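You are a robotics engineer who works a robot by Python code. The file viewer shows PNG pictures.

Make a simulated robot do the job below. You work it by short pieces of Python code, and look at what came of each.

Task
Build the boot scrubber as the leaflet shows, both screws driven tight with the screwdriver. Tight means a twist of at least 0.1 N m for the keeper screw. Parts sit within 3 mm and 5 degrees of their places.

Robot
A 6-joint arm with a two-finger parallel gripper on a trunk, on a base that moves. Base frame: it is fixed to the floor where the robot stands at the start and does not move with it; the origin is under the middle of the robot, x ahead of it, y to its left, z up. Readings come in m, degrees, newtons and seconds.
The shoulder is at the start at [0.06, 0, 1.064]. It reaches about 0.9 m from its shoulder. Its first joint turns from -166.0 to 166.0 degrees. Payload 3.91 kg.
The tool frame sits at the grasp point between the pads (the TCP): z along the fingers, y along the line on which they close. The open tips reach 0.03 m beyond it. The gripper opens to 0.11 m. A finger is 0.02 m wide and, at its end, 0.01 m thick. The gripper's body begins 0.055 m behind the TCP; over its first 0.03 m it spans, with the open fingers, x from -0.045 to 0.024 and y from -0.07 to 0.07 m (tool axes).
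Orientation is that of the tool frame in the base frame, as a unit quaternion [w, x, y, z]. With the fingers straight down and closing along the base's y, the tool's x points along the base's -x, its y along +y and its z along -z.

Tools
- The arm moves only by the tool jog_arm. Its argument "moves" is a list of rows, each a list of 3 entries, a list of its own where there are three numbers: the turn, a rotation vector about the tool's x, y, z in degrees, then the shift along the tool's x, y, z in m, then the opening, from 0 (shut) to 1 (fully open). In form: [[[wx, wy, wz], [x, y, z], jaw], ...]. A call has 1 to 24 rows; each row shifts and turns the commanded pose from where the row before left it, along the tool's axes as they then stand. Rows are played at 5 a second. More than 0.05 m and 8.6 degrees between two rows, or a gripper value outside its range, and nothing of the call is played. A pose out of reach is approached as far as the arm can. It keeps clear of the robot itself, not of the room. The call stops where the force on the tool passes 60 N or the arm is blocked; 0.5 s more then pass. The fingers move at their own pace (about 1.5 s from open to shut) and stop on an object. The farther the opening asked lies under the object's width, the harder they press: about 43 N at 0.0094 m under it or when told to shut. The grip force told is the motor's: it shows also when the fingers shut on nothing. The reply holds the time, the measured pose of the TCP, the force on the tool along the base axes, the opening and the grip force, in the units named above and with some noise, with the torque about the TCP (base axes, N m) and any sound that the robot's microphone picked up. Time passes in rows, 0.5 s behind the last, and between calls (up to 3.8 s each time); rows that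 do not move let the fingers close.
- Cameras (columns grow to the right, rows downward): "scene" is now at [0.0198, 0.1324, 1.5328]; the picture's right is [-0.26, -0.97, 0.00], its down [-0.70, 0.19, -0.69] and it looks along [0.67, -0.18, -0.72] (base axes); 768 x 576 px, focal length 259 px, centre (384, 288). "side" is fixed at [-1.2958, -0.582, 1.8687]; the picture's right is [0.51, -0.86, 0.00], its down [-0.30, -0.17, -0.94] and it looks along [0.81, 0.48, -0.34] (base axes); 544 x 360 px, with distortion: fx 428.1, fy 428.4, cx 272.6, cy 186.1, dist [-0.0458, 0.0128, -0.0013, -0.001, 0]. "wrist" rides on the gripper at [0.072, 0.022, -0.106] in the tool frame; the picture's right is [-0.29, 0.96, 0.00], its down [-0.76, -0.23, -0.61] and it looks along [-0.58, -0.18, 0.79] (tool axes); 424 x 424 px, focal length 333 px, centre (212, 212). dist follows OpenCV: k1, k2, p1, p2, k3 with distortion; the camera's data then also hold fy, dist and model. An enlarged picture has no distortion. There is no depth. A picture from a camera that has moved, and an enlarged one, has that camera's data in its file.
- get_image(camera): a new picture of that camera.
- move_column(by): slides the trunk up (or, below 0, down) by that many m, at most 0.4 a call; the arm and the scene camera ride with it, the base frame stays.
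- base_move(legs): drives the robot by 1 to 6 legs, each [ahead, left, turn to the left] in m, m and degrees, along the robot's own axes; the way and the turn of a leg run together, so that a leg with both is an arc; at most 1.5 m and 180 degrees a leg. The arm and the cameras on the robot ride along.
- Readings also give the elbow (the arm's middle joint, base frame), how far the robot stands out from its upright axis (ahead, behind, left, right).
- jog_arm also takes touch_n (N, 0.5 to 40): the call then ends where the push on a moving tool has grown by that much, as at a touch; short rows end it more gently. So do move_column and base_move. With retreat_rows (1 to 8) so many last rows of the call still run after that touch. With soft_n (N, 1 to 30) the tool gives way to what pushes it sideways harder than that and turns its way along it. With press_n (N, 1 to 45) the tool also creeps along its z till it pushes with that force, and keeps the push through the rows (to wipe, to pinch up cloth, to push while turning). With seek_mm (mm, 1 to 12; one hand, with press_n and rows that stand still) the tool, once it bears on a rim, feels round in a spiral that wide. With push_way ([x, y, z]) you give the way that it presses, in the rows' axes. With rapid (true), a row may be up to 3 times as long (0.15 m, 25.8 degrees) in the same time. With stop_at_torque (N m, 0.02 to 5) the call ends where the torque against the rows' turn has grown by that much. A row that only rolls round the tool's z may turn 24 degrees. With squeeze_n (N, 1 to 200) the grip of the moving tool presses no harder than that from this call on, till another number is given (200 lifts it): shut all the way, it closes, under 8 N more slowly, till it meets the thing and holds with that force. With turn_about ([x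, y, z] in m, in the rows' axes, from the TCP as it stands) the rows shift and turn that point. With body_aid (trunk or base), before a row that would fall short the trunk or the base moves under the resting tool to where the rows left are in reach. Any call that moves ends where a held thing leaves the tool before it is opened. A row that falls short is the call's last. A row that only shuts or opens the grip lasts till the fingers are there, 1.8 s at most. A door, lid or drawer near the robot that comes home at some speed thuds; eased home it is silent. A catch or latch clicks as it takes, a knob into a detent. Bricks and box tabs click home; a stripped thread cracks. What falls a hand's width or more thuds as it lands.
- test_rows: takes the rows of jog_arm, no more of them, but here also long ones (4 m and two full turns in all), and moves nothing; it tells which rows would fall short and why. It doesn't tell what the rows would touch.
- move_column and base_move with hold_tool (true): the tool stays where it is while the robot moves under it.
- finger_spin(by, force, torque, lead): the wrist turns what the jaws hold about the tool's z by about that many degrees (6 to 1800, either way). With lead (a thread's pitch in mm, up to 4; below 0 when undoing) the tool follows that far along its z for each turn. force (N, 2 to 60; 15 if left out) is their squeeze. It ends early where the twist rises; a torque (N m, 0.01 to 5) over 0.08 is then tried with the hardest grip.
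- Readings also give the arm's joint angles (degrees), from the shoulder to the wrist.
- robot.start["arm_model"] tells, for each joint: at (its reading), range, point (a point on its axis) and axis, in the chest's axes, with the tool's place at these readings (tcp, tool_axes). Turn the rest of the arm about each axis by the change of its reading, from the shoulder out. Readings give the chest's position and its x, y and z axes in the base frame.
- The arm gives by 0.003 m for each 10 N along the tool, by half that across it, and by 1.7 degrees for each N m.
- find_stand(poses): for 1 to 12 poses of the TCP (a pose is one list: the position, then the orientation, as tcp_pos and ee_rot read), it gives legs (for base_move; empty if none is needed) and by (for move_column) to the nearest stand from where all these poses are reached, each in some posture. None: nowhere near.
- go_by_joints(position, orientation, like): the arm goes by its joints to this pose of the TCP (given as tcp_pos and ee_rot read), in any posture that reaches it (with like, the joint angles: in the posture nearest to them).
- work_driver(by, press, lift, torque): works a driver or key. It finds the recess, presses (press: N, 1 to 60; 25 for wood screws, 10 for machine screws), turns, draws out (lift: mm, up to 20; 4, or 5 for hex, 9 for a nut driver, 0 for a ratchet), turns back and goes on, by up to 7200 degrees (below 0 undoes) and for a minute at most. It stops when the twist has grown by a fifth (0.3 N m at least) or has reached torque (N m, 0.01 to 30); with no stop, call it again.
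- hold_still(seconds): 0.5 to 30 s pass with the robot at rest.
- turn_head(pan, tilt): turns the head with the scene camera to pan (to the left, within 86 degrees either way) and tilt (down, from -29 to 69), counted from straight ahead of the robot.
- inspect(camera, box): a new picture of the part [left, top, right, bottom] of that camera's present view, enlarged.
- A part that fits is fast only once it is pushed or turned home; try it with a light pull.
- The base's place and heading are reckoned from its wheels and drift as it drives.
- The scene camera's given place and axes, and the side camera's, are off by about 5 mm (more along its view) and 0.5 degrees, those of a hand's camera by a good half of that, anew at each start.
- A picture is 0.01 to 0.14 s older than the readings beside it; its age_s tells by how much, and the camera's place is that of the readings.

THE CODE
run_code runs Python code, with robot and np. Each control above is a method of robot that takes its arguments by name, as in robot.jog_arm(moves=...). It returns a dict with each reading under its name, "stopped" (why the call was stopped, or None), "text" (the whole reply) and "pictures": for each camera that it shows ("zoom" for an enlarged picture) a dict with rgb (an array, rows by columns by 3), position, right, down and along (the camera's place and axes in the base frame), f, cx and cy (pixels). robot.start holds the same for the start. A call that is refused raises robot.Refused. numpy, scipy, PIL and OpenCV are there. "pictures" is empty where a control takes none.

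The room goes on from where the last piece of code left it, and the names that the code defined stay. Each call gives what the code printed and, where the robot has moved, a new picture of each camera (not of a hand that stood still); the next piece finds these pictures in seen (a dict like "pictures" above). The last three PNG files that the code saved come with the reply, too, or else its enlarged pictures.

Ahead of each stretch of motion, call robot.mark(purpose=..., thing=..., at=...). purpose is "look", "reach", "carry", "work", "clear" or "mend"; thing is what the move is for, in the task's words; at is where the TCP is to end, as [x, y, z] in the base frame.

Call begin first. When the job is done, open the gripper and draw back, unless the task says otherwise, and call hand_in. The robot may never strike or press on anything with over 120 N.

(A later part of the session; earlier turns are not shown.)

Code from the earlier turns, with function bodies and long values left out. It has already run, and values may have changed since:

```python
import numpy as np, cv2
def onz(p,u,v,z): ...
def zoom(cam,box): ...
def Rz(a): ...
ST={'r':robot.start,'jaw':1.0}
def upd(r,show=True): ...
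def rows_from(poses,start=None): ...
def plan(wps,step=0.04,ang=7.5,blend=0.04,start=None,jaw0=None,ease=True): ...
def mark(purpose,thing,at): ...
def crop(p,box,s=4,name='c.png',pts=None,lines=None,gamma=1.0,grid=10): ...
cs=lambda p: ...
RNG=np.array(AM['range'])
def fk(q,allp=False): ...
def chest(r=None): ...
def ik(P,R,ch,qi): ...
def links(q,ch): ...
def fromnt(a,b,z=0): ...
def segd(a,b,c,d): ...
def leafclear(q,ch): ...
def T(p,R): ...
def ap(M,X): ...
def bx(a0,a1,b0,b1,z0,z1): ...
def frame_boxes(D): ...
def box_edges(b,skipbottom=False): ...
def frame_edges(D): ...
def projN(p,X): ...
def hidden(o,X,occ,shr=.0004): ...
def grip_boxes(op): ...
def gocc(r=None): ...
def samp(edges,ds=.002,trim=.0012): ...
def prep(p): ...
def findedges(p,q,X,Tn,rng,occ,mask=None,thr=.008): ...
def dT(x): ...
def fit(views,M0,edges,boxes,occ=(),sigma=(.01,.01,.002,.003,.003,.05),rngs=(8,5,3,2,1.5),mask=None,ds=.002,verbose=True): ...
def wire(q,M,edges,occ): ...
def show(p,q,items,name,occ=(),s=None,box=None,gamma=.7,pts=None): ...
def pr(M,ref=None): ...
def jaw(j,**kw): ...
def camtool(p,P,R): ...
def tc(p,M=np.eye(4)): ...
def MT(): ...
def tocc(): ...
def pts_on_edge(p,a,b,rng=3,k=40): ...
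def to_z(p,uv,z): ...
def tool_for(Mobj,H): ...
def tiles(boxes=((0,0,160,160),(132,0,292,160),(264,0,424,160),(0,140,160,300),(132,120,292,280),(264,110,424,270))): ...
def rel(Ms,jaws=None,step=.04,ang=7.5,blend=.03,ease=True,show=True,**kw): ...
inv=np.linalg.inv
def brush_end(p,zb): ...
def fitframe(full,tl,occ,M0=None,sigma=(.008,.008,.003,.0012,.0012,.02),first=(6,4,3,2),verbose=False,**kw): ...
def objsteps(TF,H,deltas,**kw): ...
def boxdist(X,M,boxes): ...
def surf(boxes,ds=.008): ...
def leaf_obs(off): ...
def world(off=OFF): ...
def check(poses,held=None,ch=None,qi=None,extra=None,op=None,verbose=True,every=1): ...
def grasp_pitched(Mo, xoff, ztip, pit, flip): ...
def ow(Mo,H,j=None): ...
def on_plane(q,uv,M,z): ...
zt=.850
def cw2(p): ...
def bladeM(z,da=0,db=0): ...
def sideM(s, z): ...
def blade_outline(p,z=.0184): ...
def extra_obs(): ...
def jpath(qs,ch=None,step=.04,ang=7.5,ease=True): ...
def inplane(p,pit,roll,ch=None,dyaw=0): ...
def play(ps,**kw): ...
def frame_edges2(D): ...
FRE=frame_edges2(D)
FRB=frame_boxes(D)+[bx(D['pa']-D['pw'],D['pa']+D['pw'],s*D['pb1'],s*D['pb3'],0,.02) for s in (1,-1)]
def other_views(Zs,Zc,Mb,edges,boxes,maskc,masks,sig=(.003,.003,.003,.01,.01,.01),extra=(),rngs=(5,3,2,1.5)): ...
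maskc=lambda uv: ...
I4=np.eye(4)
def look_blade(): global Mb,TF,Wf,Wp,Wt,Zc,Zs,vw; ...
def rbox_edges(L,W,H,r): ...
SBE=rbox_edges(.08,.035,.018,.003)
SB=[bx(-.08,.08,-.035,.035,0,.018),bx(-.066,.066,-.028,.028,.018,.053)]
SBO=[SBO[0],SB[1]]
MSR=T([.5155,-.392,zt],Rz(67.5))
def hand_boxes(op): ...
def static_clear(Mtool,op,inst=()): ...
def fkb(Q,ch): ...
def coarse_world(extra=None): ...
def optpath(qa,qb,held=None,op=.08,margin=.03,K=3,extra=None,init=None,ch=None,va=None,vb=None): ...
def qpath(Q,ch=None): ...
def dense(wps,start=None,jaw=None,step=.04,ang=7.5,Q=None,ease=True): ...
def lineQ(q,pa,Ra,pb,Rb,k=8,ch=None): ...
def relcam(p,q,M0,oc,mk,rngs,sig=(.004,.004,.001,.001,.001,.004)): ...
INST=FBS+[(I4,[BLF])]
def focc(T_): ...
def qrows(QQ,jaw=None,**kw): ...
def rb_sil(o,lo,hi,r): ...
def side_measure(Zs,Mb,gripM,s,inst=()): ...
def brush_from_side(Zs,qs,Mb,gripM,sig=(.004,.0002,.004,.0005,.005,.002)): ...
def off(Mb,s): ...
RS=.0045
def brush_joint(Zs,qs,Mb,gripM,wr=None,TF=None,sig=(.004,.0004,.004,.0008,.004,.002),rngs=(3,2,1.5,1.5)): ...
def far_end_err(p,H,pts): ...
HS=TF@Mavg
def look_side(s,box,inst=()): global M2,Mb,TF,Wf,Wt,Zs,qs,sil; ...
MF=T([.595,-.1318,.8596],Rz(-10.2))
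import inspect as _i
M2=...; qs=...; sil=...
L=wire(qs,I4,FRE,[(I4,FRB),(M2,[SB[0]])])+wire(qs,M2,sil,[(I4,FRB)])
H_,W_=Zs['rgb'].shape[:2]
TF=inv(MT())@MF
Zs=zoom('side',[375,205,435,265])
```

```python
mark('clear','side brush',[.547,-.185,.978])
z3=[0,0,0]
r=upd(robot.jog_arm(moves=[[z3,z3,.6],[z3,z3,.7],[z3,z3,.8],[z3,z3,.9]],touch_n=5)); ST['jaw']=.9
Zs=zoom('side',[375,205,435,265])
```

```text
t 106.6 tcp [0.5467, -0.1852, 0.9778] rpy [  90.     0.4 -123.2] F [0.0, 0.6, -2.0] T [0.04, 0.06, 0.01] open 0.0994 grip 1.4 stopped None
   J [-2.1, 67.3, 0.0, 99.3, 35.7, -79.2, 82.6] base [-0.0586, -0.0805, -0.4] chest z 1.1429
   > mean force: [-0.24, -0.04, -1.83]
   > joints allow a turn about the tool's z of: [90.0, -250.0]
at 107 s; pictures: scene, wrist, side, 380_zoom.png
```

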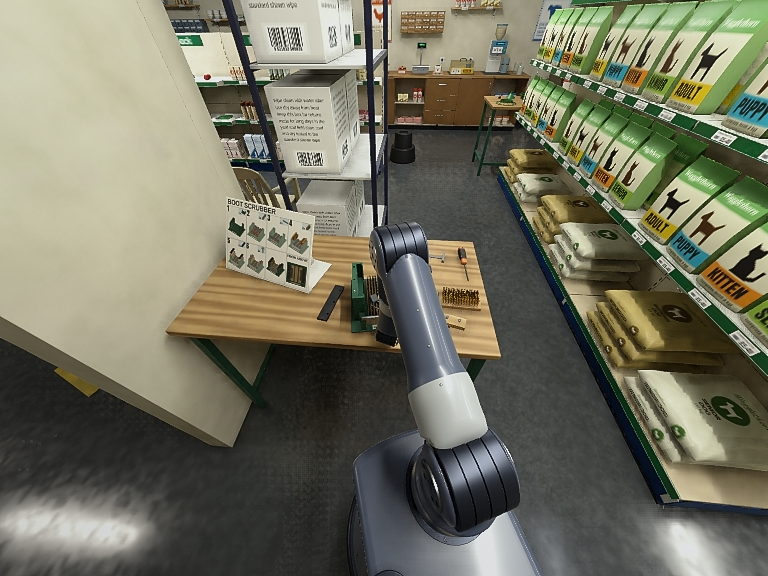

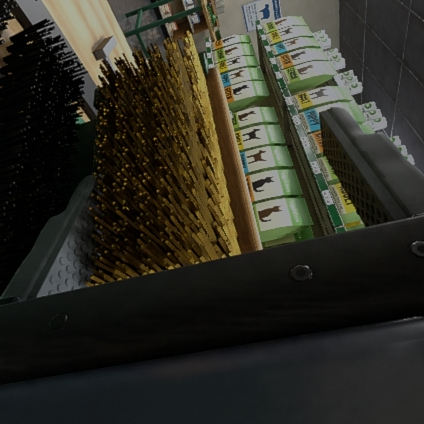

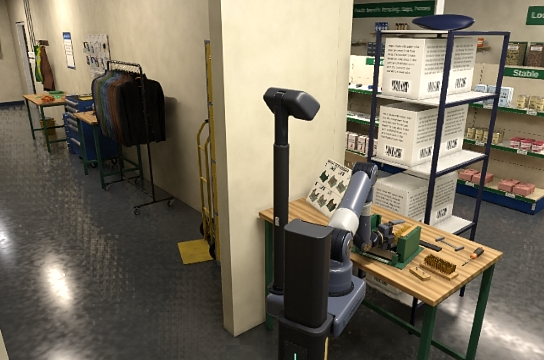

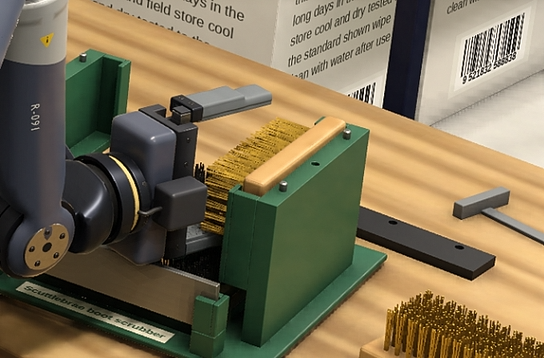

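```python
Z=zoom('scene',[425,270,505,340])
q=cs(Z)
show(Z,q,[(MSR,SBE,SB)],'a.png')
print(pr(MSR), ST.get('fextra'), len(INST))
```

```text
(array([ 515.5, -392. ,  850. ]), array([ 0. ,  0. , 67.5])) None 4
at 107 s; pictures: a.png
```

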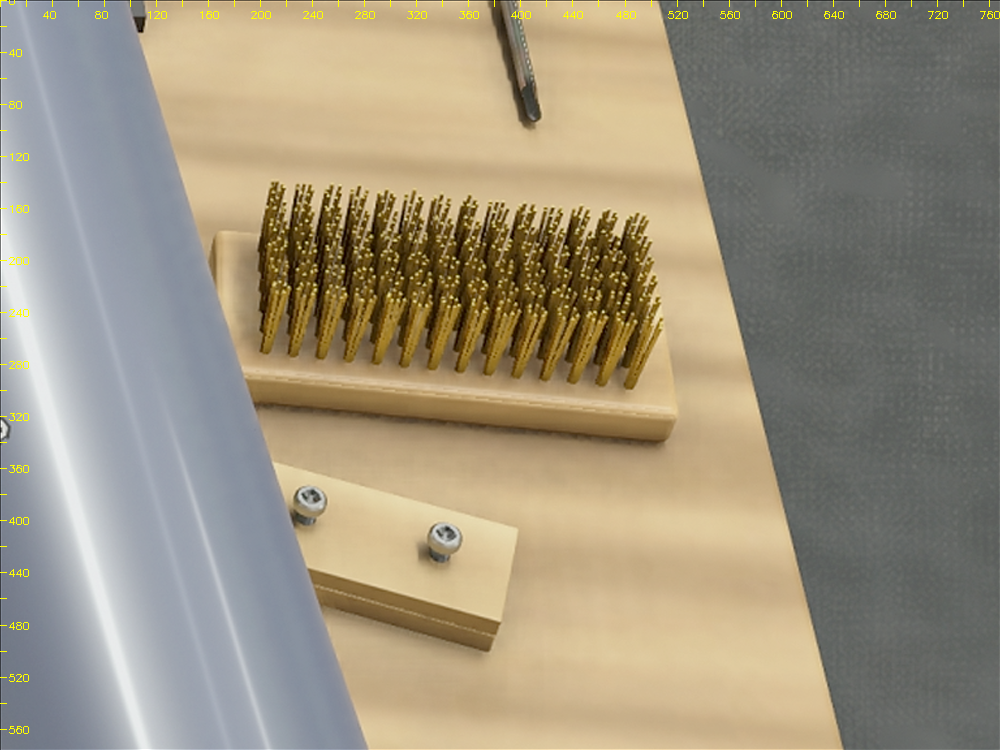

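```python
def cs2(p):
    q=dict(cs(p)); q['position']=np.array(q['position'])+[.002,.002,-.0015]; return q
q=cs2(Z)
print(SB, len(SBE), len(SBO))
sil=rb_sil(ap(inv(MSR),q['position']),*SB[0],RS)
armmask=np.zeros((576,768),bool)
yy,xx=np.mgrid[:576,:768]; armmask=xx>(105+yy*(283-105)/576+6)
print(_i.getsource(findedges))
M3=fit([(Z,q)],MSR,sil,[],occ=[(MSR,[SB[1]])],sigma=(.01,.01,.0002,.0005,.0005,.05),rngs=(12,8,5,3,2),ds=.002)
print(pr(M3))
L=wire(q,M3,sil,[])
crop(Z,(0,0,768,576),1.4,'a.png',lines=L,gamma=.8,grid=40)
for uv in [(238,382),(342,412)]: print(onz(q,uv,zt+.029) if True else 0)
for uv in [(397,406),(384,478),(377,501)]: print(onz(q,uv,zt+.018),onz(q,uv,zt))
print('tip',onz(q,(410,93),zt+.003))
```

```text
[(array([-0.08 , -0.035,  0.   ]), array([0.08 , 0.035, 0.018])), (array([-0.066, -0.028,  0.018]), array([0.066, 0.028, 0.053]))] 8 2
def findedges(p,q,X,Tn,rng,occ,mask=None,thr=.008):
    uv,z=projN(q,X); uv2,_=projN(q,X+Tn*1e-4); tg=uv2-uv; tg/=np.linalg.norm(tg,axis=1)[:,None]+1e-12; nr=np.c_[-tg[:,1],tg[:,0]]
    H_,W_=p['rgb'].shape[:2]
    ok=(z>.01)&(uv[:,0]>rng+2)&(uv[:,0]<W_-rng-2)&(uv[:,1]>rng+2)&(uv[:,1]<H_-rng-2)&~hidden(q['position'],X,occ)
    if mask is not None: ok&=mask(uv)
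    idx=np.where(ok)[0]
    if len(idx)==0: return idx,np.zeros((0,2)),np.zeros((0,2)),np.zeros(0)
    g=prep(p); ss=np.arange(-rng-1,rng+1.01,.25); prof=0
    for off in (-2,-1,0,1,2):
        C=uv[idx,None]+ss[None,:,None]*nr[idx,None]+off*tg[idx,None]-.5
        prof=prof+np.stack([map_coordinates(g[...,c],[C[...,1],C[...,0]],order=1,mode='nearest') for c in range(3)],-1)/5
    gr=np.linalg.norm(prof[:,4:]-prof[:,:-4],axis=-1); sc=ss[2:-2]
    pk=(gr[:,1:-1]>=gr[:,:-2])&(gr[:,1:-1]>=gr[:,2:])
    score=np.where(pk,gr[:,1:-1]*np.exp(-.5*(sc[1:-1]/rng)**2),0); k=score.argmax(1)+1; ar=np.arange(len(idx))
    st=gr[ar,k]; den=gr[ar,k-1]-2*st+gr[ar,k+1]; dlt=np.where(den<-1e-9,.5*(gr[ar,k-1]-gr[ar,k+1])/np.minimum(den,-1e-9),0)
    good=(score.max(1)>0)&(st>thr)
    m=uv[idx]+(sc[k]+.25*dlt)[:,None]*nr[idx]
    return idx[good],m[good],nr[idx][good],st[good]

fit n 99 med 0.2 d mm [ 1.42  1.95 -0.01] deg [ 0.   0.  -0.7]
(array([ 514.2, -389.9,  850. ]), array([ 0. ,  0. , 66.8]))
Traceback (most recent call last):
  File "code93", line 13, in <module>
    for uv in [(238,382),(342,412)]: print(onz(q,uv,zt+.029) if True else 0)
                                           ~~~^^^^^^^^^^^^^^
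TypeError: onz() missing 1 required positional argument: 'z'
at 107 s; pictures: a.png
```

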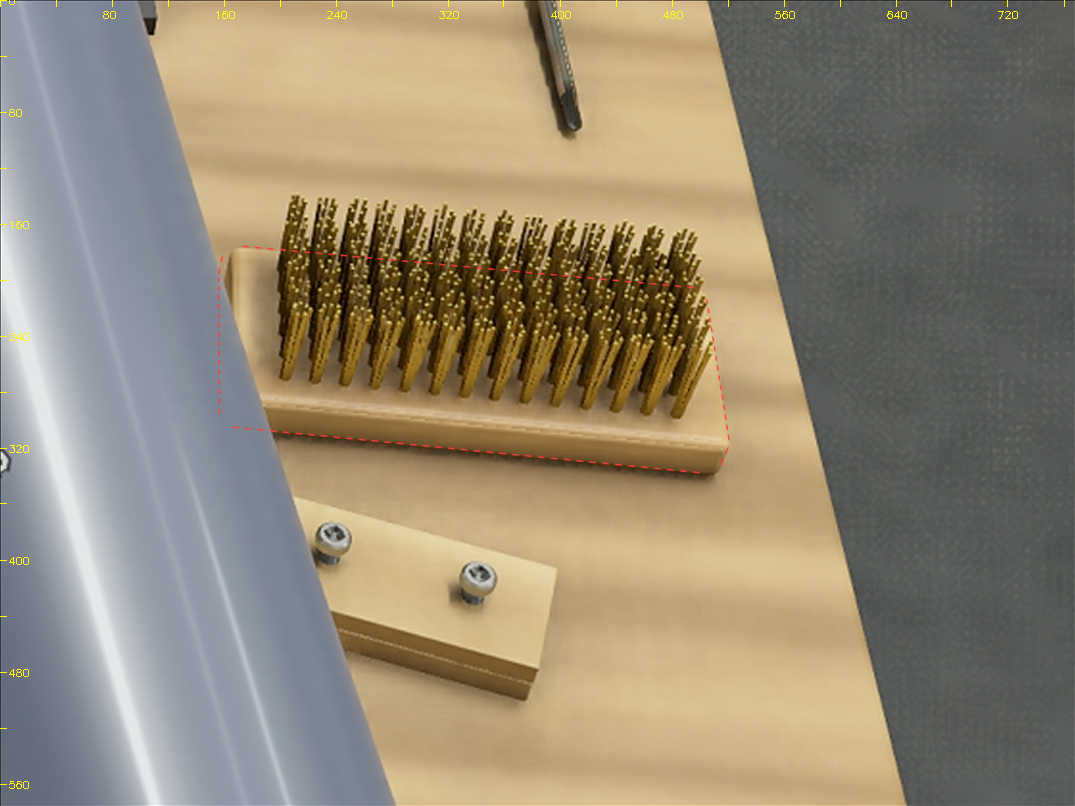

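```python
MSR=M3.copy()
for uv in [(238,382),(342,412)]: print(onz(q,*uv,zt+.029))
for uv in [(397,406),(384,478),(377,501)]: print(onz(q,*uv,zt+.018),onz(q,*uv,zt))
print('tip',onz(q,410,93,zt+.003))
print(RNG)
pg,Rg=grasp_pitched(MSR,-.012,.034,67,True)
ch=chest()
for qi in [(51,80,0,41,57,98,53),(51,80,0,41,-123,-98,-127)]:
    print(ik(pg,Rg,ch,np.array(qi,float)), ik(pg+[0,0,.06],Rg,ch,np.array(qi,float)))
H2=inv(T(pg,Rg))@MSR; print(pr(H2),pr(HS))
for fl in (0,1):
    Mo=MF@sideM(1,.1265)@(T([0,0,0],Rz(180)) if fl else I4)
    Mt=Mo@inv(H2); print(pr(Mt), ik(Mt[:3,3],Mt[:3,:3],ch,np.array([4,58,0,102,-19,-68,-83.])))
```

```text
[ 0.4451 -0.3067  0.879 ]
[ 0.4185 -0.3421  0.879 ]
[ 0.4218 -0.3721  0.868 ] [ 0.4329 -0.3824  0.85  ]
[ 0.3896 -0.3492  0.868 ] [ 0.3999 -0.3588  0.85  ]
[ 0.38   -0.3409  0.868 ] [ 0.39   -0.3504  0.85  ]
tip [ 0.605  -0.4797  0.853 ]
[[-164.  164.]
 [ -84.  118.]
 [   0.    0.]
 [   2.  152.]
 [-164.  164.]
 [-115.  115.]
 [-172.  172.]]
(array([ 50.2384,  97.2545,   0.    ,  14.113 ,  57.6495, 104.5638,
        58.6475]), 3.1066556070235832e-12) (array([ 50.2421,  88.3994,   0.    ,  22.2771,  57.8015, 104.9357,
        59.2498]), 3.740392209040184e-13)
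(array([  50.2475,   97.2171,    0.    ,   14.1815, -122.3606, -104.558 ,
       -121.3827]), 1.897654468417507e-12) (array([  50.2513,   88.3708,    0.    ,   22.3259, -122.2063, -104.9358,
       -120.771 ]), 3.2308418382517053e-13)
(array([-26.6,  -0. ,  54.3]), array([180., -67.,  -0.])) (array([-28.3,   0.1,  53.9]), array([-179.9 ,  -67.14,   -0.14]))
(array([ 567.1,  -63.3, 1021.1]), array([-90. ,   0. , -77.2])) (array([  3.4107,  59.7795,   0.    , 103.5634, -17.2307, -74.121 ,
       -85.1592]), 2.480192425037119e-13)
(array([ 645.1,  -77.3, 1021.1]), array([  90. ,   -0. , -123.2])) (array([ 11.3854,  86.6289,   0.    ,  18.7083,  61.3305, 115.    ,
       -32.9855]), 150.33718722727403)
at 107 s; pictures: none, as the robot has not moved
```

```python
p0=robot.start['pictures']['scene']; q0=cs(p0)
pts=[np.array(x) for x in [(0.4451,-0.3067,0.879),(0.4185,-0.3421,0.879),(0.4218,-0.3721,0.868),(0.3896,-0.3492,0.868),(.605,-.4797,.853)]]
uv=projN(q0,np.array(pts))[0]; print(uv)
crop(p0,(430,280,530,380),10,'a.png',pts=uv,gamma=.8,grid=10)
```

```text
[[483.4955 309.8344]
 [497.8902 313.8183]
 [504.5403 313.1776]
 [503.9495 322.5634]
 [500.7466 273.0856]]
Traceback (most recent call last):
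  File "code95", line 4, in <module>
    crop(p0,(430,280,530,380),10,'a.png',pts=uv,gamma=.8,grid=10)
    ~~~~^^^^^^^^^^^^^^^^^^^^^^^^^^^^^^^^^^^^^^^^^^^^^^^^^^^^^^^^^
  File "code13", line 18, in crop
    for q in (pts or []): cv2.circle(out,f(q),3*16,(255,0,255),1,cv2.LINE_AA,4)
              ^^^^^^^^^
ValueError: The truth value of an array with more than one element is ambiguous. Use a.any() or a.all()
at 107 s; pictures: none, as the robot has not moved
```

```python
crop(p0,(450,260,550,360),10,'a.png',pts=list(uv),gamma=.8,grid=10)
```

```text
at 107 s; pictures: a.png
```

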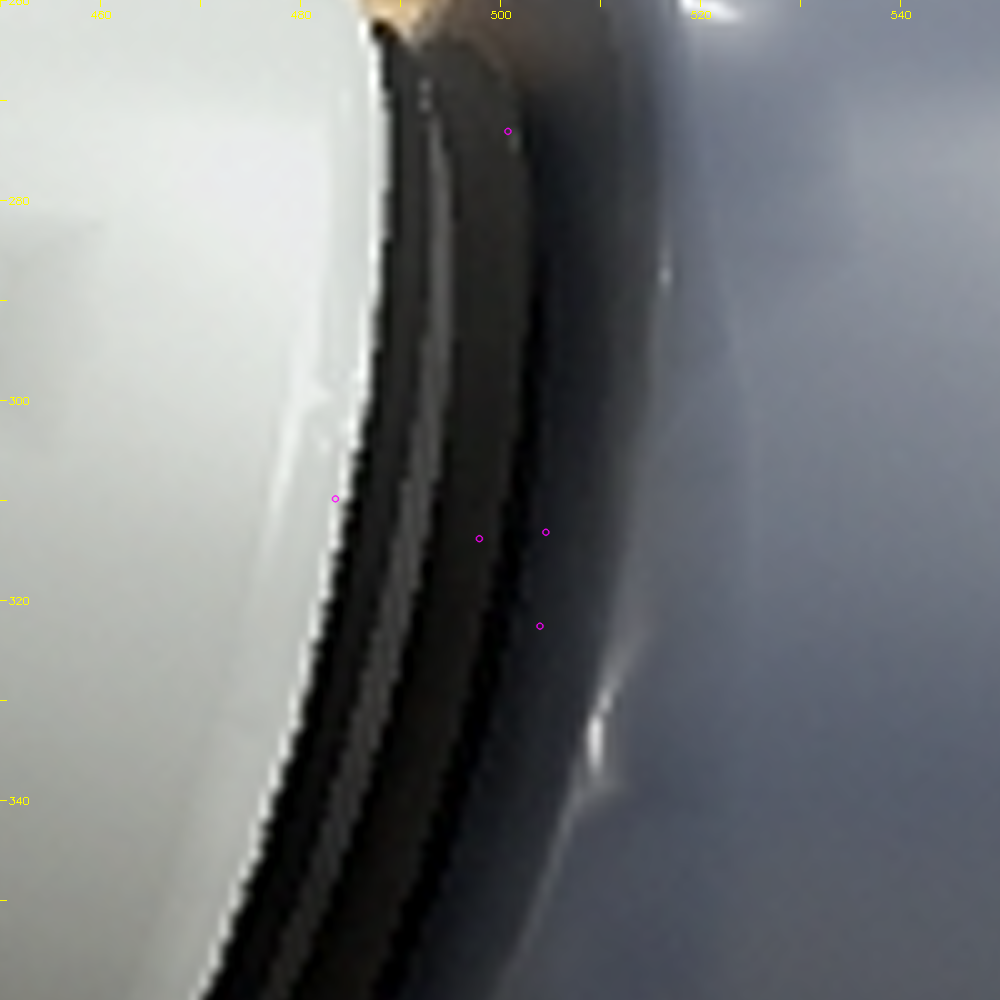

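```python
a=robot.start['pictures']['side']['rgb'][220:310,380:510]; b=robot.get_image(camera='side')['pictures']['side']['rgb'][220:310,380:510]
from PIL import Image
Image.fromarray(np.vstack([a,b])).resize((130*6,180*6),Image.BICUBIC).save('a.png')
```

```text
at 107 s; pictures: a.png
```

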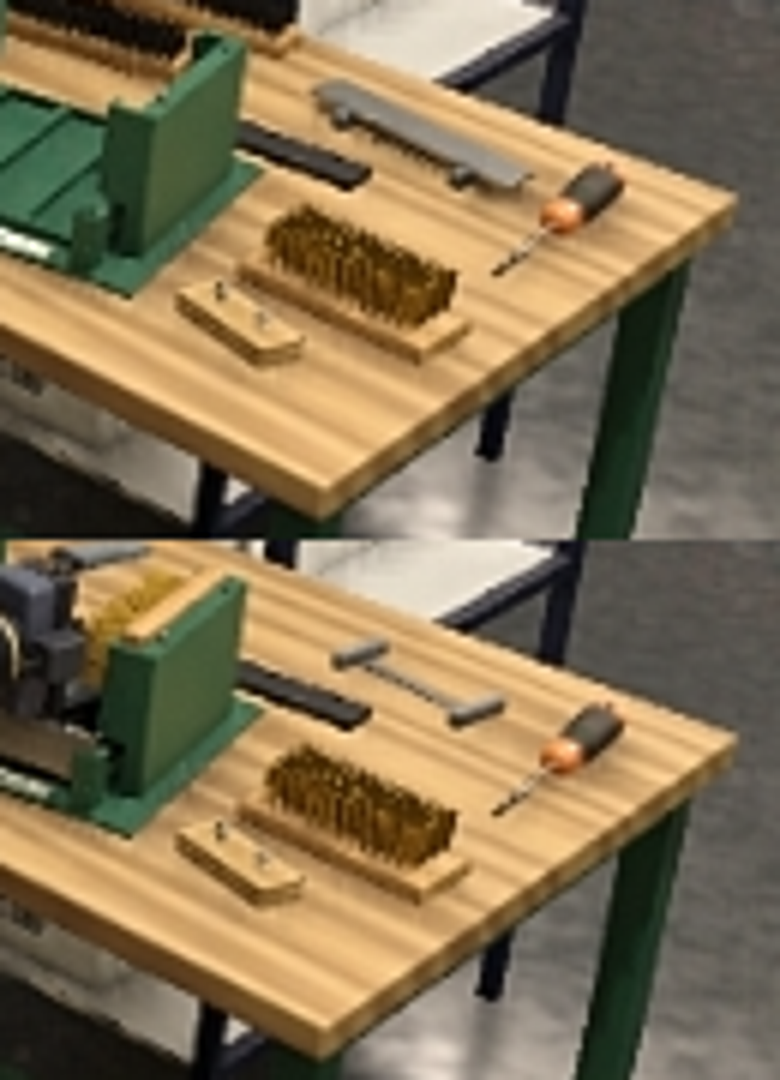

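```python
MSB=T([.432,-.324,zt],Rz(53))
def extra_obs():
    return {'floorbr':(MF,[bx(-.1,.1,-.079,.079,0,.042)]),'sideR':(MSR,SB),'screws':(MSB,[bx(-.046,.046,-.02,.02,0,.032)]),'blade':(MF,[bx(-.122,-.119,-.1,.1,0,.0585)]),
     'inR':(MF@sideM(-1,.051),SB)}
q0=np.array(ST['r']['joint angles']); p0,R0_=qpath(np.array([q0]))[0]; Mt0=T(p0,R0_); print(pr(Mt0),pr(MT()))
def about(M,pt,ang,d):
    return T(pt+MF[:3,:3]@np.array(d),Rz(ang))@T(-pt,np.eye(3))@M
piv=ap(Mt0,[0,0,-.075])
Ms=[Mt0,about(Mt0,piv,8,[0,.003,0]),about(Mt0,piv,17,[0,.006,0.001]),about(Mt0,piv,19,[0,.006,.02]),about(Mt0,piv,19,[0,.003,.06]),about(Mt0,piv,15,[0,-.005,.10])]
ps=[(M[:3,3],M[:3,:3],1.) for M in Ms]
for i in range(len(ps)):
    print(i, ap(inv(MF)@Ms[i],[-.01,-.055,.03]).round(4)); Q=check(ps[i:i+1],extra=extra_obs())
```

```text
(array([ 154.5,  170.8, 1301.7]), array([179.98,  -0.06, 179.66])) (array([ 546.7, -185.2,  977.8]), array([89.99, -0.36, 56.76]))
0 [-0.4679  0.1674  0.4121]
rows 1 ik err max 0.0 J min [ -2.  67.   0.  99.  36. -79.  83.] max [ -2.  67.   0.  99.  36. -79.  83.] end [ -2.  67.   0.  99.  36. -79.  83.] maxstep 0
   {}
1 [-0.4608  0.1735  0.4121]
rows 1 ik err max 0.0 J min [ -2.  68.   0.  99.  36. -79.  75.] max [ -2.  68.   0.  99.  36. -79.  75.] end [ -2.  68.   0.  99.  36. -79.  75.] maxstep 0
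   {}
2 [-0.4534  0.1813  0.4131]
rows 1 ik err max 0.0 J min [ -3.  68.   0.  98.  36. -79.  66.] max [ -3.  68.   0.  98.  36. -79.  66.] end [ -3.  68.   0.  98.  36. -79.  66.] maxstep 0
   {}
3 [-0.4519  0.1825  0.4321]
rows 1 ik err max 0.0 J min [ -3.  68.   0.  95.  36. -76.  64.] max [ -3.  68.   0.  95.  36. -76.  64.] end [ -3.  68.   0.  95.  36. -76.  64.] maxstep 0
   {}
4 [-0.4519  0.1795  0.4721]
rows 1 ik err max 0.0 J min [ -2.  69.   0.  88.  36. -69.  64.] max [ -2.  69.   0.  88.  36. -69.  64.] end [ -2.  69.   0.  88.  36. -69.  64.] maxstep 0
   {}
5 [-0.455   0.1691  0.5121]
rows 1 ik err max 0.0 J min [ -2.  69.   0.  81.  36. -62.  67.] max [ -2.  69.   0.  81.  36. -62.  67.] end [ -2.  69.   0.  81.  36. -62.  67.] maxstep 0
   {}
at 107 s; pictures: none, as the robot has not moved
```

```python
import types
def globs():
    used={}
    for n_,f in list(globals().items()):
        if isinstance(f,types.FunctionType) and f.__code__.co_filename.startswith('code'):
            def names(c):
                s=set(c.co_names)
                for k in c.co_consts:
                    if isinstance(k,types.CodeType): s|=names(k)
                return s
            for g in names(f.__code__):
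                if g in globals() and not callable(globals()[g]) and not isinstance(globals()[g],types.ModuleType): used.setdefault(g,[]).append(n_)
    return used
print({k:v[:4] for k,v in globs().items()})
print(robot.start['arm_model'])
```

```text
{'robot': ['zoom', 'go', 'mark', 'jaw'], 'R0': ['down', 'brief', 'grasp_pitched', 'inplane'], 'ST': ['upd', 'cur', 'plan', 'go'], 'cams': ['res'], 'sig': ['res'], 'keys': ['res'], 'OBS': ['res'], 'E': ['cs', 'cd', 'cw'], 'bo': ['resb'], 'n': ['nt', 'fromnt'], 't': ['nt', 'fromnt'], 'AX': ['fk'], 'T0R': ['fk', 'fkb'], 'AP': ['fk', 'fkb'], 'T0p': ['fk', 'fkb'], 'q0': ['fk', 'fkb'], 'IDX': ['ik', 'optpath'], 'RNG': ['ik', 'optpath'], 'LEAF': ['leafclear', 'leaf_obs'], 'ps': ['frame_boxes', 'frame_edges'], 'ph': ['frame_boxes', 'frame_edges', 'frame_edges2'], 'c_': ['findedges'], 'CAMP': ['tc', 'far_end_err'], 'CAMA': ['tc', 'cw2'], 'EW': ['tc'], 'FRB': ['fitframe', 'world', 'other_views', 'look_blade'], 'MF': ['fitframe', 'world', 'extra_obs', 'other_views'], 'FRE': ['fitframe', 'other_views', 'look_blade', 'relcam'], 'MNT': ['world'], 'zt': ['world'], 'Rb_': ['bladeM'], 'D': ['bladeM', 'sideM'], 'MSB': ['extra_obs'], 'MSR': ['extra_obs'], 'SB': ['extra_obs', 'static_clear', 'side_measure', 'brush_from_side'], 'INST': ['focc', 'side_measure'], 'TF': ['other_views', 'look_blade', 'look_side'], 'MSIDE': ['other_views', 'side_measure'], 'Zs': ['look_blade', 'look_side'], 'Zc': ['look_blade'], 'vw': ['look_blade'], 'BLE': ['look_blade'], 'Wp': ['look_blade'], 'BC': ['look_blade'], 'I4': ['look_blade', 'static_clear', 'brush_from_side', 'brush_joint'], 'Wt': ['look_blade', 'look_side'], 'BL': ['look_blade'], 'Wf': ['look_blade', 'look_side'], 'Mb': ['look_blade', 'look_side'], 'HBL': ['look_blade'], 'BLF': ['static_clear'], 'AXn':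 ['fkb'], 'RS': ['brush_from_side', 'brush_joint', 'far_end_err'], 'M2': ['look_side'], 'sil': ['look_side'], 'HS': ['look_side'], 'qs': ['look_side']}
{'at': [-59.41, -1.47, 0.0, 86.24, -0.01, 95.22, 59.42], 'range': [[-164.0, 164.0], [-84.0, 118.0], [0.0, 0.0], [2.0, 152.0], [-164.0, 164.0], [-115.0, 115.0], [-172.0, 172.0]], 'point': [[0.0601, -0.0007, -0.1655], [0.0601, -0.0008, 0.0002], [0.0587, -0.0033, 0.1093], [0.0401, -0.0349, 0.3632], [0.096, 0.0596, 0.3432], [0.2118, 0.2555, 0.3642], [0.2118, 0.2555, 0.2942]], 'axis': [[-0.0001, 0.0008, -1.0], [-0.8608, 0.5089, 0.0005], [0.0, 0.0, 0.0], [-0.8608, 0.5089, 0.0005], [0.5068, 0.8572, 0.0917], [-0.8608, 0.5089, 0.0004], [0.0, 0.0008, -1.0]], 'slides': [False, False, False, False, False, False, False], 'tcp': [0.2118, 0.2556, 0.1592], 'tool_axes': [[-1.0, 0.0001, 0.0], [0.0001, 1.0, 0.0008], [0.0, 0.0008, -1.0]]}
at 107 s; pictures: none, as the robot has not moved
```

```python
q0=np.array(robot.start['arm_model']['at'],float)
def qnow(): return np.array(ST['r']['joint angles'],float)
def Mq(q): 
    p_,R_=qpath(np.array([q]))[0]; return T(p_,R_)
Mt0=Mq(qnow()); print(pr(Mt0),pr(MT()))
piv=ap(Mt0,[0,0,-.075])
Ms=[Mt0,about(Mt0,piv,8,[0,.003,0]),about(Mt0,piv,17,[0,.006,0.001]),about(Mt0,piv,19,[0,.006,.02]),about(Mt0,piv,19,[0,.003,.06]),about(Mt0,piv,15,[0,-.005,.10])]
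pp=[(M[:3,3],M[:3,:3],1.) for M in Ms]
for i in range(len(pp)):
    print(i, ap(inv(MF)@Ms[i],[-.01,-.055,.03]).round(4)); Q=check(pp[i:i+1],extra=extra_obs())
pg,Rg=grasp_pitched(MSR,-.012,.034,67,True)
for qi in [(51,80,0,41,57,98,53),(51,80,0,41,-123,-98,-127)]:
    print(ik(pg,Rg,chest(),np.array(qi,float)), ik(pg+[0,0,.06],Rg,chest(),np.array(qi,float)))
```

```text
(array([ 545.1, -185.6,  977.1]), array([89.93, -0.34, 56.78])) (array([ 546.7, -185.2,  977.8]), array([89.99, -0.36, 56.76]))
0 [-0.0157 -0.0824  0.0624]
rows 1 ik err max 0.0 J min [ -2.  67.   0.  99.  36. -79.  83.] max [ -2.  67.   0.  99.  36. -79.  83.] end [ -2.  67.   0.  99.  36. -79.  83.] maxstep 0
   {('hand', 'frame'): (0.0071, 0), ('hand', 'floorbr'): (0.0043, 0), ('hand', 'blade'): (0.0027, 0), ('hand', 'inR'): (-0.0046, 0), ('wrist', 'frame'): (0.0462, 0), ('wrist', 'floorbr'): (0.0424, 0), ('wrist', 'blade'): (0.0171, 0), ('wrist', 'inR'): (0.0453, 0)}
1 [-0.0096 -0.066   0.0624]
rows 1 ik err max 0.0 J min [ -0.  67.   0. 101.  25. -79.  85.] max [ -0.  67.   0. 101.  25. -79.  85.] end [ -0.  67.   0. 101.  25. -79.  85.] maxstep 0
   {('hand', 'frame'): (0.0161, 0), ('hand', 'floorbr'): (0.0043, 0), ('hand', 'blade'): (0.0027, 0), ('hand', 'inR'): (-0.0044, 0), ('wrist', 'frame'): (0.0454, 0), ('wrist', 'floorbr'): (0.0435, 0), ('wrist', 'blade'): (0.018, 0), ('wrist', 'inR'): (0.0459, 0)}
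2 [-0.0051 -0.0471  0.0634]
rows 1 ik err max 0.0 J min [  2.  67.   0. 102.  14. -79.  88.] max [  2.  67.   0. 102.  14. -79.  88.] end [  2.  67.   0. 102.  14. -79.  88.] maxstep 0
   {('hand', 'frame'): (0.0152, 0), ('hand', 'floorbr'): (0.0053, 0), ('hand', 'blade'): (0.0037, 0), ('hand', 'inR'): (0.0081, 0), ('wrist', 'frame'): (0.0435, 0), ('wrist', 'floorbr'): (0.0451, 0), ('wrist', 'blade'): (0.0195, 0), ('wrist', 'inR'): (0.0456, 0)}
3 [-0.0044 -0.0434  0.0824]
rows 1 ik err max 0.0 J min [  3.  64.   0. 104.  11. -78.  88.] max [  3.  64.   0. 104.  11. -78.  88.] end [  3.  64.   0. 104.  11. -78.  88.] maxstep 0
   {('hand', 'frame'): (0.0149, 0), ('hand', 'floorbr'): (0.0243, 0), ('hand', 'blade'): (0.0203, 0), ('hand', 'inR'): (0.0118, 0), ('wrist', 'frame'): (0.0437, 0), ('wrist', 'blade'): (0.0369, 0), ('wrist', 'inR'): (0.048, 0)}
4 [-0.0044 -0.0464  0.1224]
rows 1 ik err max 0.0 J min [  4.  57.   0. 106.  11. -74.  87.] max [  4.  57.   0. 106.  11. -74.  87.] end [  4.  57.   0. 106.  11. -74.  87.] maxstep 0
   {('hand', 'frame'): (0.0332, 0), ('hand', 'inR'): (0.0088, 0)}
5 [-0.0059 -0.0617  0.1624]
rows 1 ik err max 0.0 J min [  4.  50.   0. 108.  15. -69.  85.] max [  4.  50.   0. 108.  15. -69.  85.] end [  4.  50.   0. 108.  15. -69.  85.] maxstep 0
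   {('hand', 'frame'): (0.04, 0), ('hand', 'inR'): (0.0324, 0)}
(array([ 50.2384,  97.2545,   0.    ,  14.113 ,  57.6495, 104.5638,
        58.6475]), 3.1066556070235832e-12) (array([ 50.2421,  88.3994,   0.    ,  22.2771,  57.8015, 104.9357,
        59.2498]), 3.740392209040184e-13)
(array([  50.2475,   97.2171,    0.    ,   14.1815, -122.3606, -104.558 ,
       -121.3827]), 1.897654468417507e-12) (array([  50.2513,   88.3708,    0.    ,   22.3259, -122.2063, -104.9358,
       -120.771 ]), 3.2308418382517053e-13)
at 107 s; pictures: none, as the robot has not moved
```

```python
ST['fextra']=[bx(-.07,.07,-.09,-.053,.05,.122)]
qa=ik(Ms[-1][:3,3],Ms[-1][:3,:3],chest(),qnow())[0]
ex={'sideR':(MSR,SB),'screws':extra_obs()['screws']}
res_={}
for nm,qi in [('A',(51,80,0,41,57,98,53)),('B',(51,80,0,41,-123,-98,-127))]:
    qb=ik(pg+[0,0,.07],Rg,chest(),np.array(qi,float))[0]
    Q=optpath(qa,qb,op=.1,margin=.04,extra=ex,va=np.array([0,0,1.]),vb=np.array([0,0,-1.]))
    res_[nm]=Q; pth=qpath(Q); print(nm,len(dense(pth,Q=Q)))
    for i in range(0,41,5): print(Q[i].round(0),pth[i][0].round(3),pth[i][1][:,2].round(2))
    Mt=MF@sideM(1,.15)@inv(H2); qc=ik(Mt[:3,3],Mt[:3,:3],chest(),np.array([4,58,0,102,-19,-68,-83.]))[0]
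    Q2=optpath(qb,qc,held=(H2,SB),op=.06,margin=.04,extra={'screws':ex['screws']},va=np.array([0,0,1.]),vb=np.array([0,0,-1.]))
    res_[nm+'2']=Q2; pth=qpath(Q2); print(nm,len(dense(pth,Q=Q2)))
    for i in range(0,41,5): print(Q2[i].round(0),pth[i][0].round(3),pth[i][1][:,2].round(2))
```

```text
cost 2.72 {'leaf': 0.346, 'rack': 0.495, 'table': 0.095, 'wall': 0.773, 'frame': 0.029, 'self': 0.14, 'sideR': 0.047, 'screws': 0.07}
A 21
[  4.  50.   0. 108.  15. -69.  85.] [ 0.553 -0.173  1.077] [ 0.95 -0.31  0.  ]
[  4.  39.   0. 109.  19. -47.  83.] [ 0.55  -0.177  1.105] [ 0.93 -0.31 -0.2 ]
[  8.  32.   0. 106.  24. -23.  79.] [ 0.544 -0.197  1.112] [ 0.85 -0.29 -0.43]
[16. 32.  0. 96. 32.  4. 71.] [ 0.546 -0.241  1.1  ] [ 0.73 -0.18 -0.66]
[27. 38.  0. 83. 40. 31. 63.] [ 0.545 -0.294  1.084] [ 0.61  0.05 -0.79]
[38. 48.  0. 71. 44. 56. 57.] [ 0.527 -0.346  1.063] [ 0.53  0.32 -0.79]
[45. 59.  0. 57. 48. 76. 55.] [ 0.505 -0.39   1.036] [ 0.46  0.56 -0.69]
[49. 73.  0. 41. 52. 92. 56.] [ 0.501 -0.417  1.004] [ 0.42  0.73 -0.55]
[ 50.  87.   0.  23.  58. 105.  60.] [ 0.499 -0.426  0.966] [ 0.36  0.85 -0.39]
cost 7.19 {'leaf': 0.185, 'rack': 0.355, 'table': 0.07, 'wall': 0.699, 'frame': 0.013, 'self': 0.153, 'screws': 0.054}
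A 35
[ 50.  87.   0.  23.  58. 105.  60.] [ 0.499 -0.426  0.966] [ 0.36  0.85 -0.39]
[46. 71.  0. 37. 46. 88. 40.] [ 0.531 -0.418  1.023] [ 0.4   0.63 -0.67]
[40. 58.  0. 49. 36. 69. 22.] [ 0.558 -0.404  1.065] [ 0.45  0.34 -0.83]
[32. 51.  0. 58. 28. 46.  5.] [ 0.599 -0.377  1.085] [ 0.55  0.05 -0.83]
[ 22.  46.   0.  69.  20.  21. -12.] [ 0.636 -0.324  1.105] [ 0.7  -0.16 -0.7 ]
[ 13.  40.   0.  83.  12.  -5. -31.] [ 0.637 -0.245  1.133] [ 0.85 -0.23 -0.47]
[  7.  38.   0.  96.   3. -30. -51.] [ 0.614 -0.166  1.141] [ 0.96 -0.14 -0.24]
[  4.  44.   0. 103.  -7. -52. -68.] [ 0.594 -0.109  1.106] [ 1.    0.02 -0.09]
[  3.  56.   0. 105. -17. -72. -84.] [ 0.567 -0.063  1.045] [ 0.98  0.22 -0.  ]
cost 7.2 {'leaf': 0.346, 'rack': 0.512, 'table': 0.095, 'wall': 0.773, 'frame': 0.029, 'self': 0.138, 'sideR': 0.047, 'screws': 0.07}
B 39
[  4.  50.   0. 108.  15. -69.  85.] [ 0.553 -0.173  1.077] [ 0.95 -0.31  0.  ]
[ 10.  47.   0. 108.  -1. -76.  59.] [ 0.553 -0.185  1.129] [ 0.97 -0.17  0.18]
[ 18.  47.   0. 105. -18. -83.  34.] [ 0.55  -0.203  1.167] [0.94 0.01 0.33]
[ 28.  51.   0.  97. -38. -91.  10.] [ 0.544 -0.238  1.18 ] [0.88 0.22 0.43]
[ 38.  58.   0.  84. -59. -99. -14.] [ 0.532 -0.286  1.169] [0.77 0.47 0.44]
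[  45.   65.    0.   66.  -78. -105.  -38.] [ 0.517 -0.333  1.141] [0.64 0.7  0.31]
[  49.   73.    0.   48.  -95. -108.  -63.] [ 0.505 -0.375  1.094] [0.52 0.85 0.08]
[  50.   80.    0.   35. -110. -107.  -91.] [ 0.5   -0.404  1.032] [ 0.44  0.88 -0.17]
[  50.   87.    0.   23. -122. -105. -120.] [ 0.499 -0.426  0.966] [ 0.36  0.85 -0.39]
cost 2.57 {'leaf': 0.182, 'rack': 0.448, 'table': 0.07, 'wall': 0.693, 'frame': 0.013, 'self': 0.144, 'screws': 0.054}
B 20
[  50.   87.    0.   23. -122. -105. -120.] [ 0.499 -0.426  0.966] [ 0.36  0.85 -0.39]
[  51.   77.    0.   40. -113. -103. -105.] [ 0.492 -0.408  1.029] [ 0.47  0.85 -0.25]
[  51.   67.    0.   57. -104. -100.  -93.] [ 0.485 -0.37   1.075] [ 0.57  0.82 -0.09]
[ 47.  61.   0.  75. -93. -97. -87.] [ 0.483 -0.309  1.098] [0.65 0.76 0.06]
[ 40.  56.   0.  89. -81. -93. -84.] [ 0.491 -0.239  1.106] [0.71 0.69 0.13]
[ 31.  52.   0.  97. -70. -87. -83.] [ 0.512 -0.168  1.109] [0.76 0.63 0.13]
[ 20.  51.   0. 101. -56. -80. -83.] [ 0.537 -0.11   1.105] [0.82 0.56 0.11]
[ 11.  53.   0. 104. -38. -76. -84.] [ 0.558 -0.077  1.084] [0.91 0.42 0.08]
[  3.  56.   0. 105. -17. -72. -84.] [ 0.567 -0.063  1.045] [ 0.98  0.22 -0.  ]
at 107 s; pictures: none, as the robot has not moved
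```

```python
mark('clear','side brush',Ms[-1][:3,3].round(3).tolist())
st=(Mt0[:3,3],Mt0[:3,:3])
pp=[(Ms[0][:3,3],Ms[0][:3,:3],1.)]*2+[(M[:3,3],M[:3,:3],1.) for M in [about(Mt0,piv,4,[0,.0015,0]),about(Mt0,piv,9,[0,.0035,0]),about(Mt0,piv,14,[0,.005,0.0005]),about(Mt0,piv,18,[0,.006,0.003])]]
r=upd(robot.jog_arm(moves=rows_from(pp,st),touch_n=6)); ST['jaw']=1.
Zs=zoom('side',[375,205,435,265])
```

```text
t 108.8 tcp [0.5559, -0.1577, 0.9808] rpy [  90.     0.3 -105.4] F [0.0, 0.0, -0.5] T [-0.02, 0.0, 0.03] open 0.1096 grip 0.0 stopped None
   J [2.7, 66.4, 0.0, 102.3, 12.5, -79.0, 88.0] base [-0.0586, -0.0805, -0.4] chest z 1.1429
   > joints allow a turn about the tool's z of: [80.0, -260.0]
at 109 s; pictures: scene, wrist, side, 385_zoom.png
```

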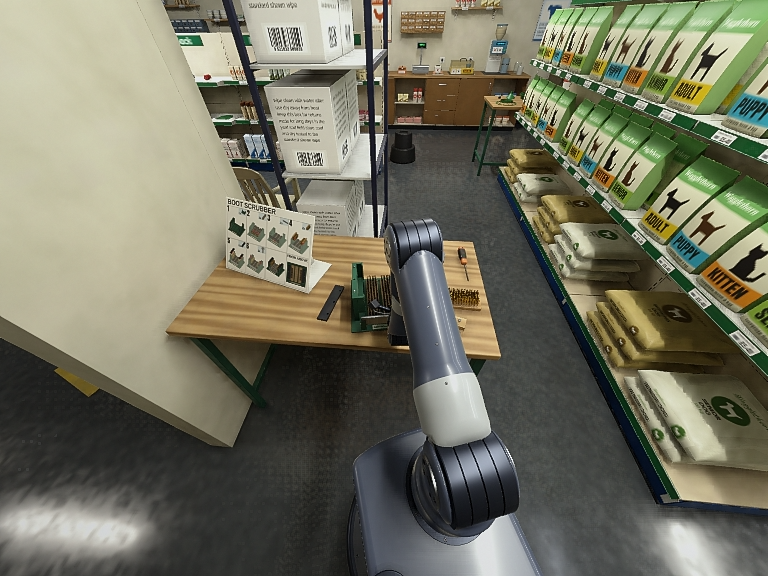

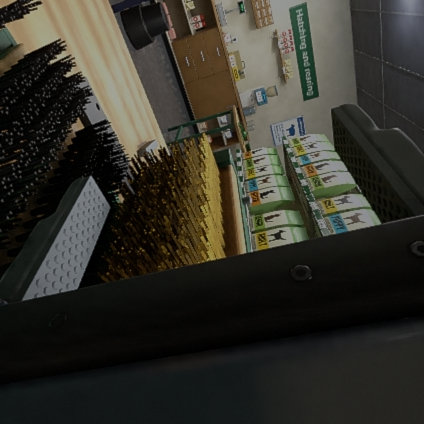

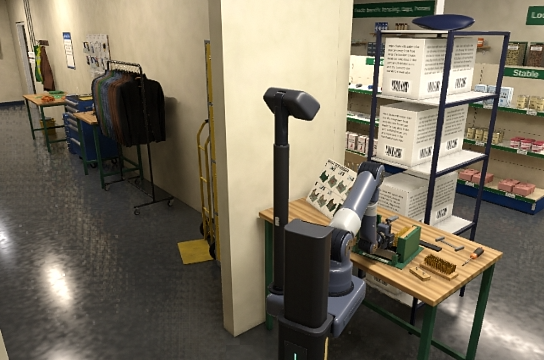

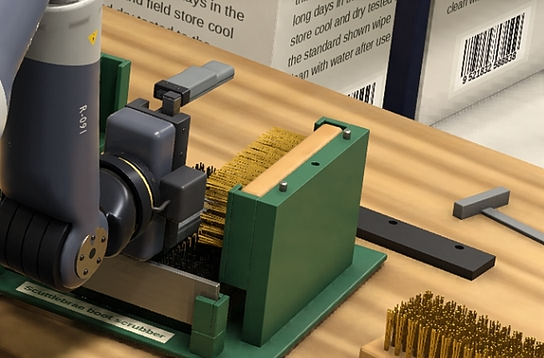

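```python
INST.append((sideM(-1,.051),SB))
qn=qnow(); Mn=Mq(qn)
Qa=lineQ(qn,Mn[:3,3],Mn[:3,:3],Ms[4][:3,3],Ms[4][:3,:3],4)
Qb=lineQ(Qa[-1],Ms[4][:3,3],Ms[4][:3,:3],Ms[5][:3,3],Ms[5][:3,:3],3)
QQ=np.vstack([Qa,Qb[1:],res_['B'][1:]])
pp,rows=qrows(QQ,jaw=(1.,.8,.3,.8))
Q=check(pp,extra=extra_obs())
def runrows(rows,**kw):
    k=int(np.ceil(len(rows)/24)); m=int(np.ceil(len(rows)/k))
    for i in range(0,len(rows),m):
        r=robot.jog_arm(moves=rows[i:i+m],**kw); ST['jaw']=rows[min(i+m-1,len(rows)-1)][2]; upd(r)
        if r['stopped'] or 'out of reach' in r['text'] or 'short' in r['text']: print(r['text']); break
    return r
print(robot.test_rows(moves=rows_from(pp[1::2]+[(pg,Rg,.8)],(Mn[:3,3],Mn[:3,:3]))[:24])['text'],len(pp))
```

```text
rows 41 ik err max 0.0 J min [   3.   47.    0.   23. -122. -108. -120.] max [ 50.  87.   0. 108.  15. -69.  88.] end [  50.   87.    0.   23. -122. -105. -120.] maxstep 7.0
   {('hand', 'frame'): (0.0144, 0), ('hand', 'floorbr'): (0.0274, 0), ('hand', 'sideR'): (0.0447, 40), ('hand', 'blade'): (0.0216, 0), ('hand', 'inR'): (0.0079, 1), ('wrist', 'frame'): (0.0441, 0), ('wrist', 'blade'): (0.0397, 0), ('wrist', 'inR'): (0.0486, 0)}
every row is in reach 41
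at 109 s; pictures: scene, wrist, side
```

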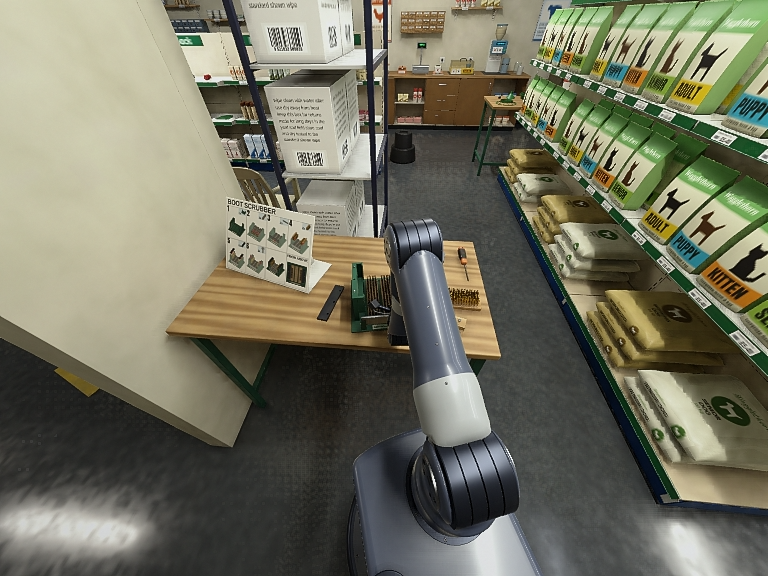

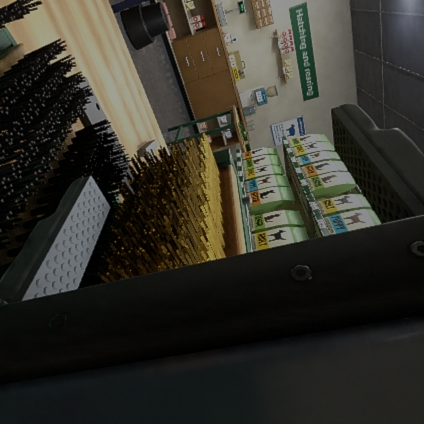

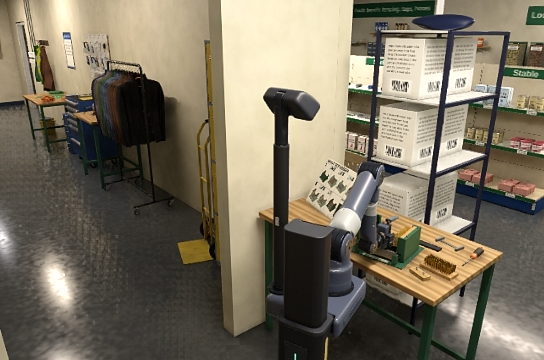

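```python
mark('reach','side brush',pg.round(3).tolist())
r=runrows(rows)
Wf=robot.get_image(camera='wrist')['pictures']['wrist']
Zs=zoom('side',[410,230,500,300])
def drawbox(p,q,items,name,s=None,gamma=.6,box=None,grid=40,pts=None):
    H_,W_=p['rgb'].shape[:2]; box=box or (0,0,W_,H_); s=s or 1000/max(box[2]-box[0],box[3]-box[1]); L=[]
    for M,e_ in items: L+=wire(q,M,e_,[])
    crop(p,box,s,name,lines=L,gamma=gamma,grid=grid,pts=pts)
Tb=inv(MT())@MSR
drawbox(Wf,tc(Wf),[(Tb,box_edges(*SB[0]))],'a.png')
crop(Zs,(0,0,Zs['rgb'].shape[1],Zs['rgb'].shape[0]),2,'b.png')
```

```text
t 114.3 tcp [0.5339, -0.2822, 1.1728] rpy [-123.6  -37.   142.3] F [0.0, -0.6, -0.3] T [0.0, 0.03, -0.01] open 0.1004 grip 0.0 stopped None
   J [37.5, 57.3, 0.0, 84.6, -57.4, -98.3, -12.5] base [-0.0586, -0.0805, -0.4] chest z 1.1439
   > joints allow a turn about the tool's z of: [180.0, -160.0]
t 118.8 tcp [0.5, -0.4258, 0.9681] rpy [   0.5   66.9 -112.7] F [-0.5, 0.0, 0.3] T [0.03, 0.05, 0.03] open 0.0876 grip 0.0 stopped None
   J [50.2, 86.9, 0.0, 23.3, -122.1, -105.0, -120.5] base [-0.0586, -0.0805, -0.4] chest z 1.1428
   > joints allow a turn about the tool's z of: [290.0, -50.0]
Traceback (most recent call last):
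  File "code104", line 10, in <module>
    drawbox(Wf,tc(Wf),[(Tb,box_edges(*SB[0]))],'a.png')
                           ~~~~~~~~~^^^^^^^^
  File "code22", line 15, in box_edges
    lo,hi=b;out=[]
    ^^^^^
ValueError: too many values to unpack (expected 2)
at 119 s; pictures: scene, wrist, side, 392_zoom.png
```

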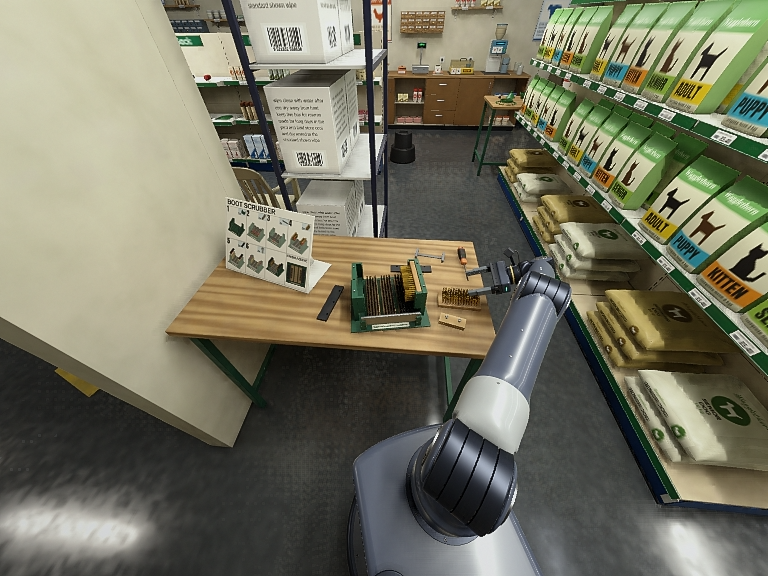

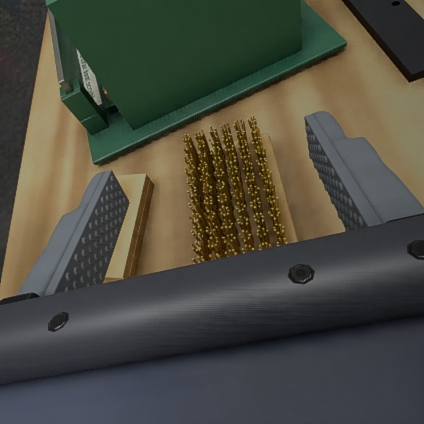

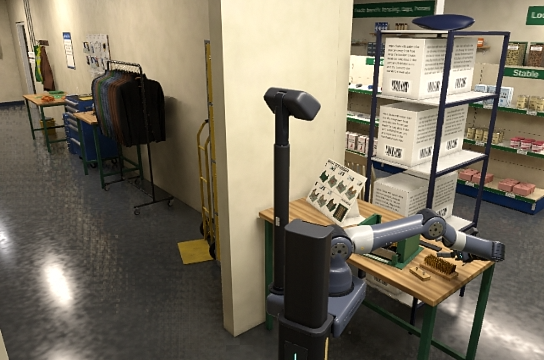

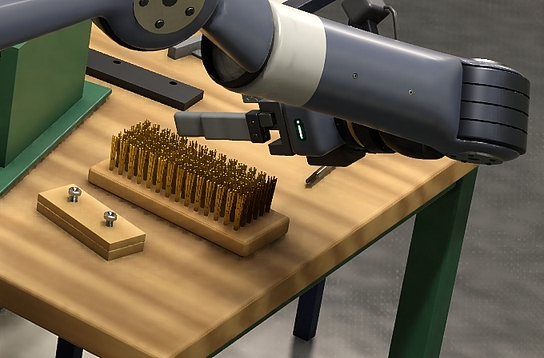

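```python
Tb=inv(MT())@MSR
sil=rb_sil(ap(inv(Tb),tc(Wf)['position']),*SB[0],RS)
drawbox(Wf,tc(Wf),[(Tb,sil),(Tb,box_edges(SB[1]))],'a.png')
Z=zoom('scene',[425,250,525,340]); q=cs2(Z)
sil=rb_sil(ap(inv(MSR),q['position']),*SB[0],RS)
M3=fit([(Z,q)],MSR,sil,[],occ=[(MSR,[SB[1]]),(MT(),hand_boxes(.088))],sigma=(.01,.01,.0002,.0005,.0005,.05),rngs=(6,4,3,2),ds=.002); print(pr(M3))
drawbox(Z,q,[(M3,sil)]+[(MT(),box_edges(b)) for b in hand_boxes(.088)[4:]],'b.png',gamma=.8)
pp=plan([(pg,Rg,.8)],.02,7.5,0)
Q=check(pp,extra=extra_obs())
```

```text
fit n 142 med 0.23 d mm [-0.07 -0.14 -0.01] deg [ 0.   -0.    0.07]
(array([ 514.3, -390.1,  850. ]), array([ 0.  , -0.  , 66.87]))
rows 6 ik err max 0.0 J min [  50.   87.    0.   16. -123. -104. -122.] max [  50.   97.    0.   24. -122. -104. -121.] end [  50.   97.    0.   16. -123. -104. -122.] maxstep 3.0
   {('hand', 'table'): (0.0248, 5), ('hand', 'sideR'): (0.0113, 5), ('hand', 'screws'): (0.0349, 5), ('wrist', 'sideR'): (0.0449, 5)}
at 119 s; pictures: a.png, b.png
```

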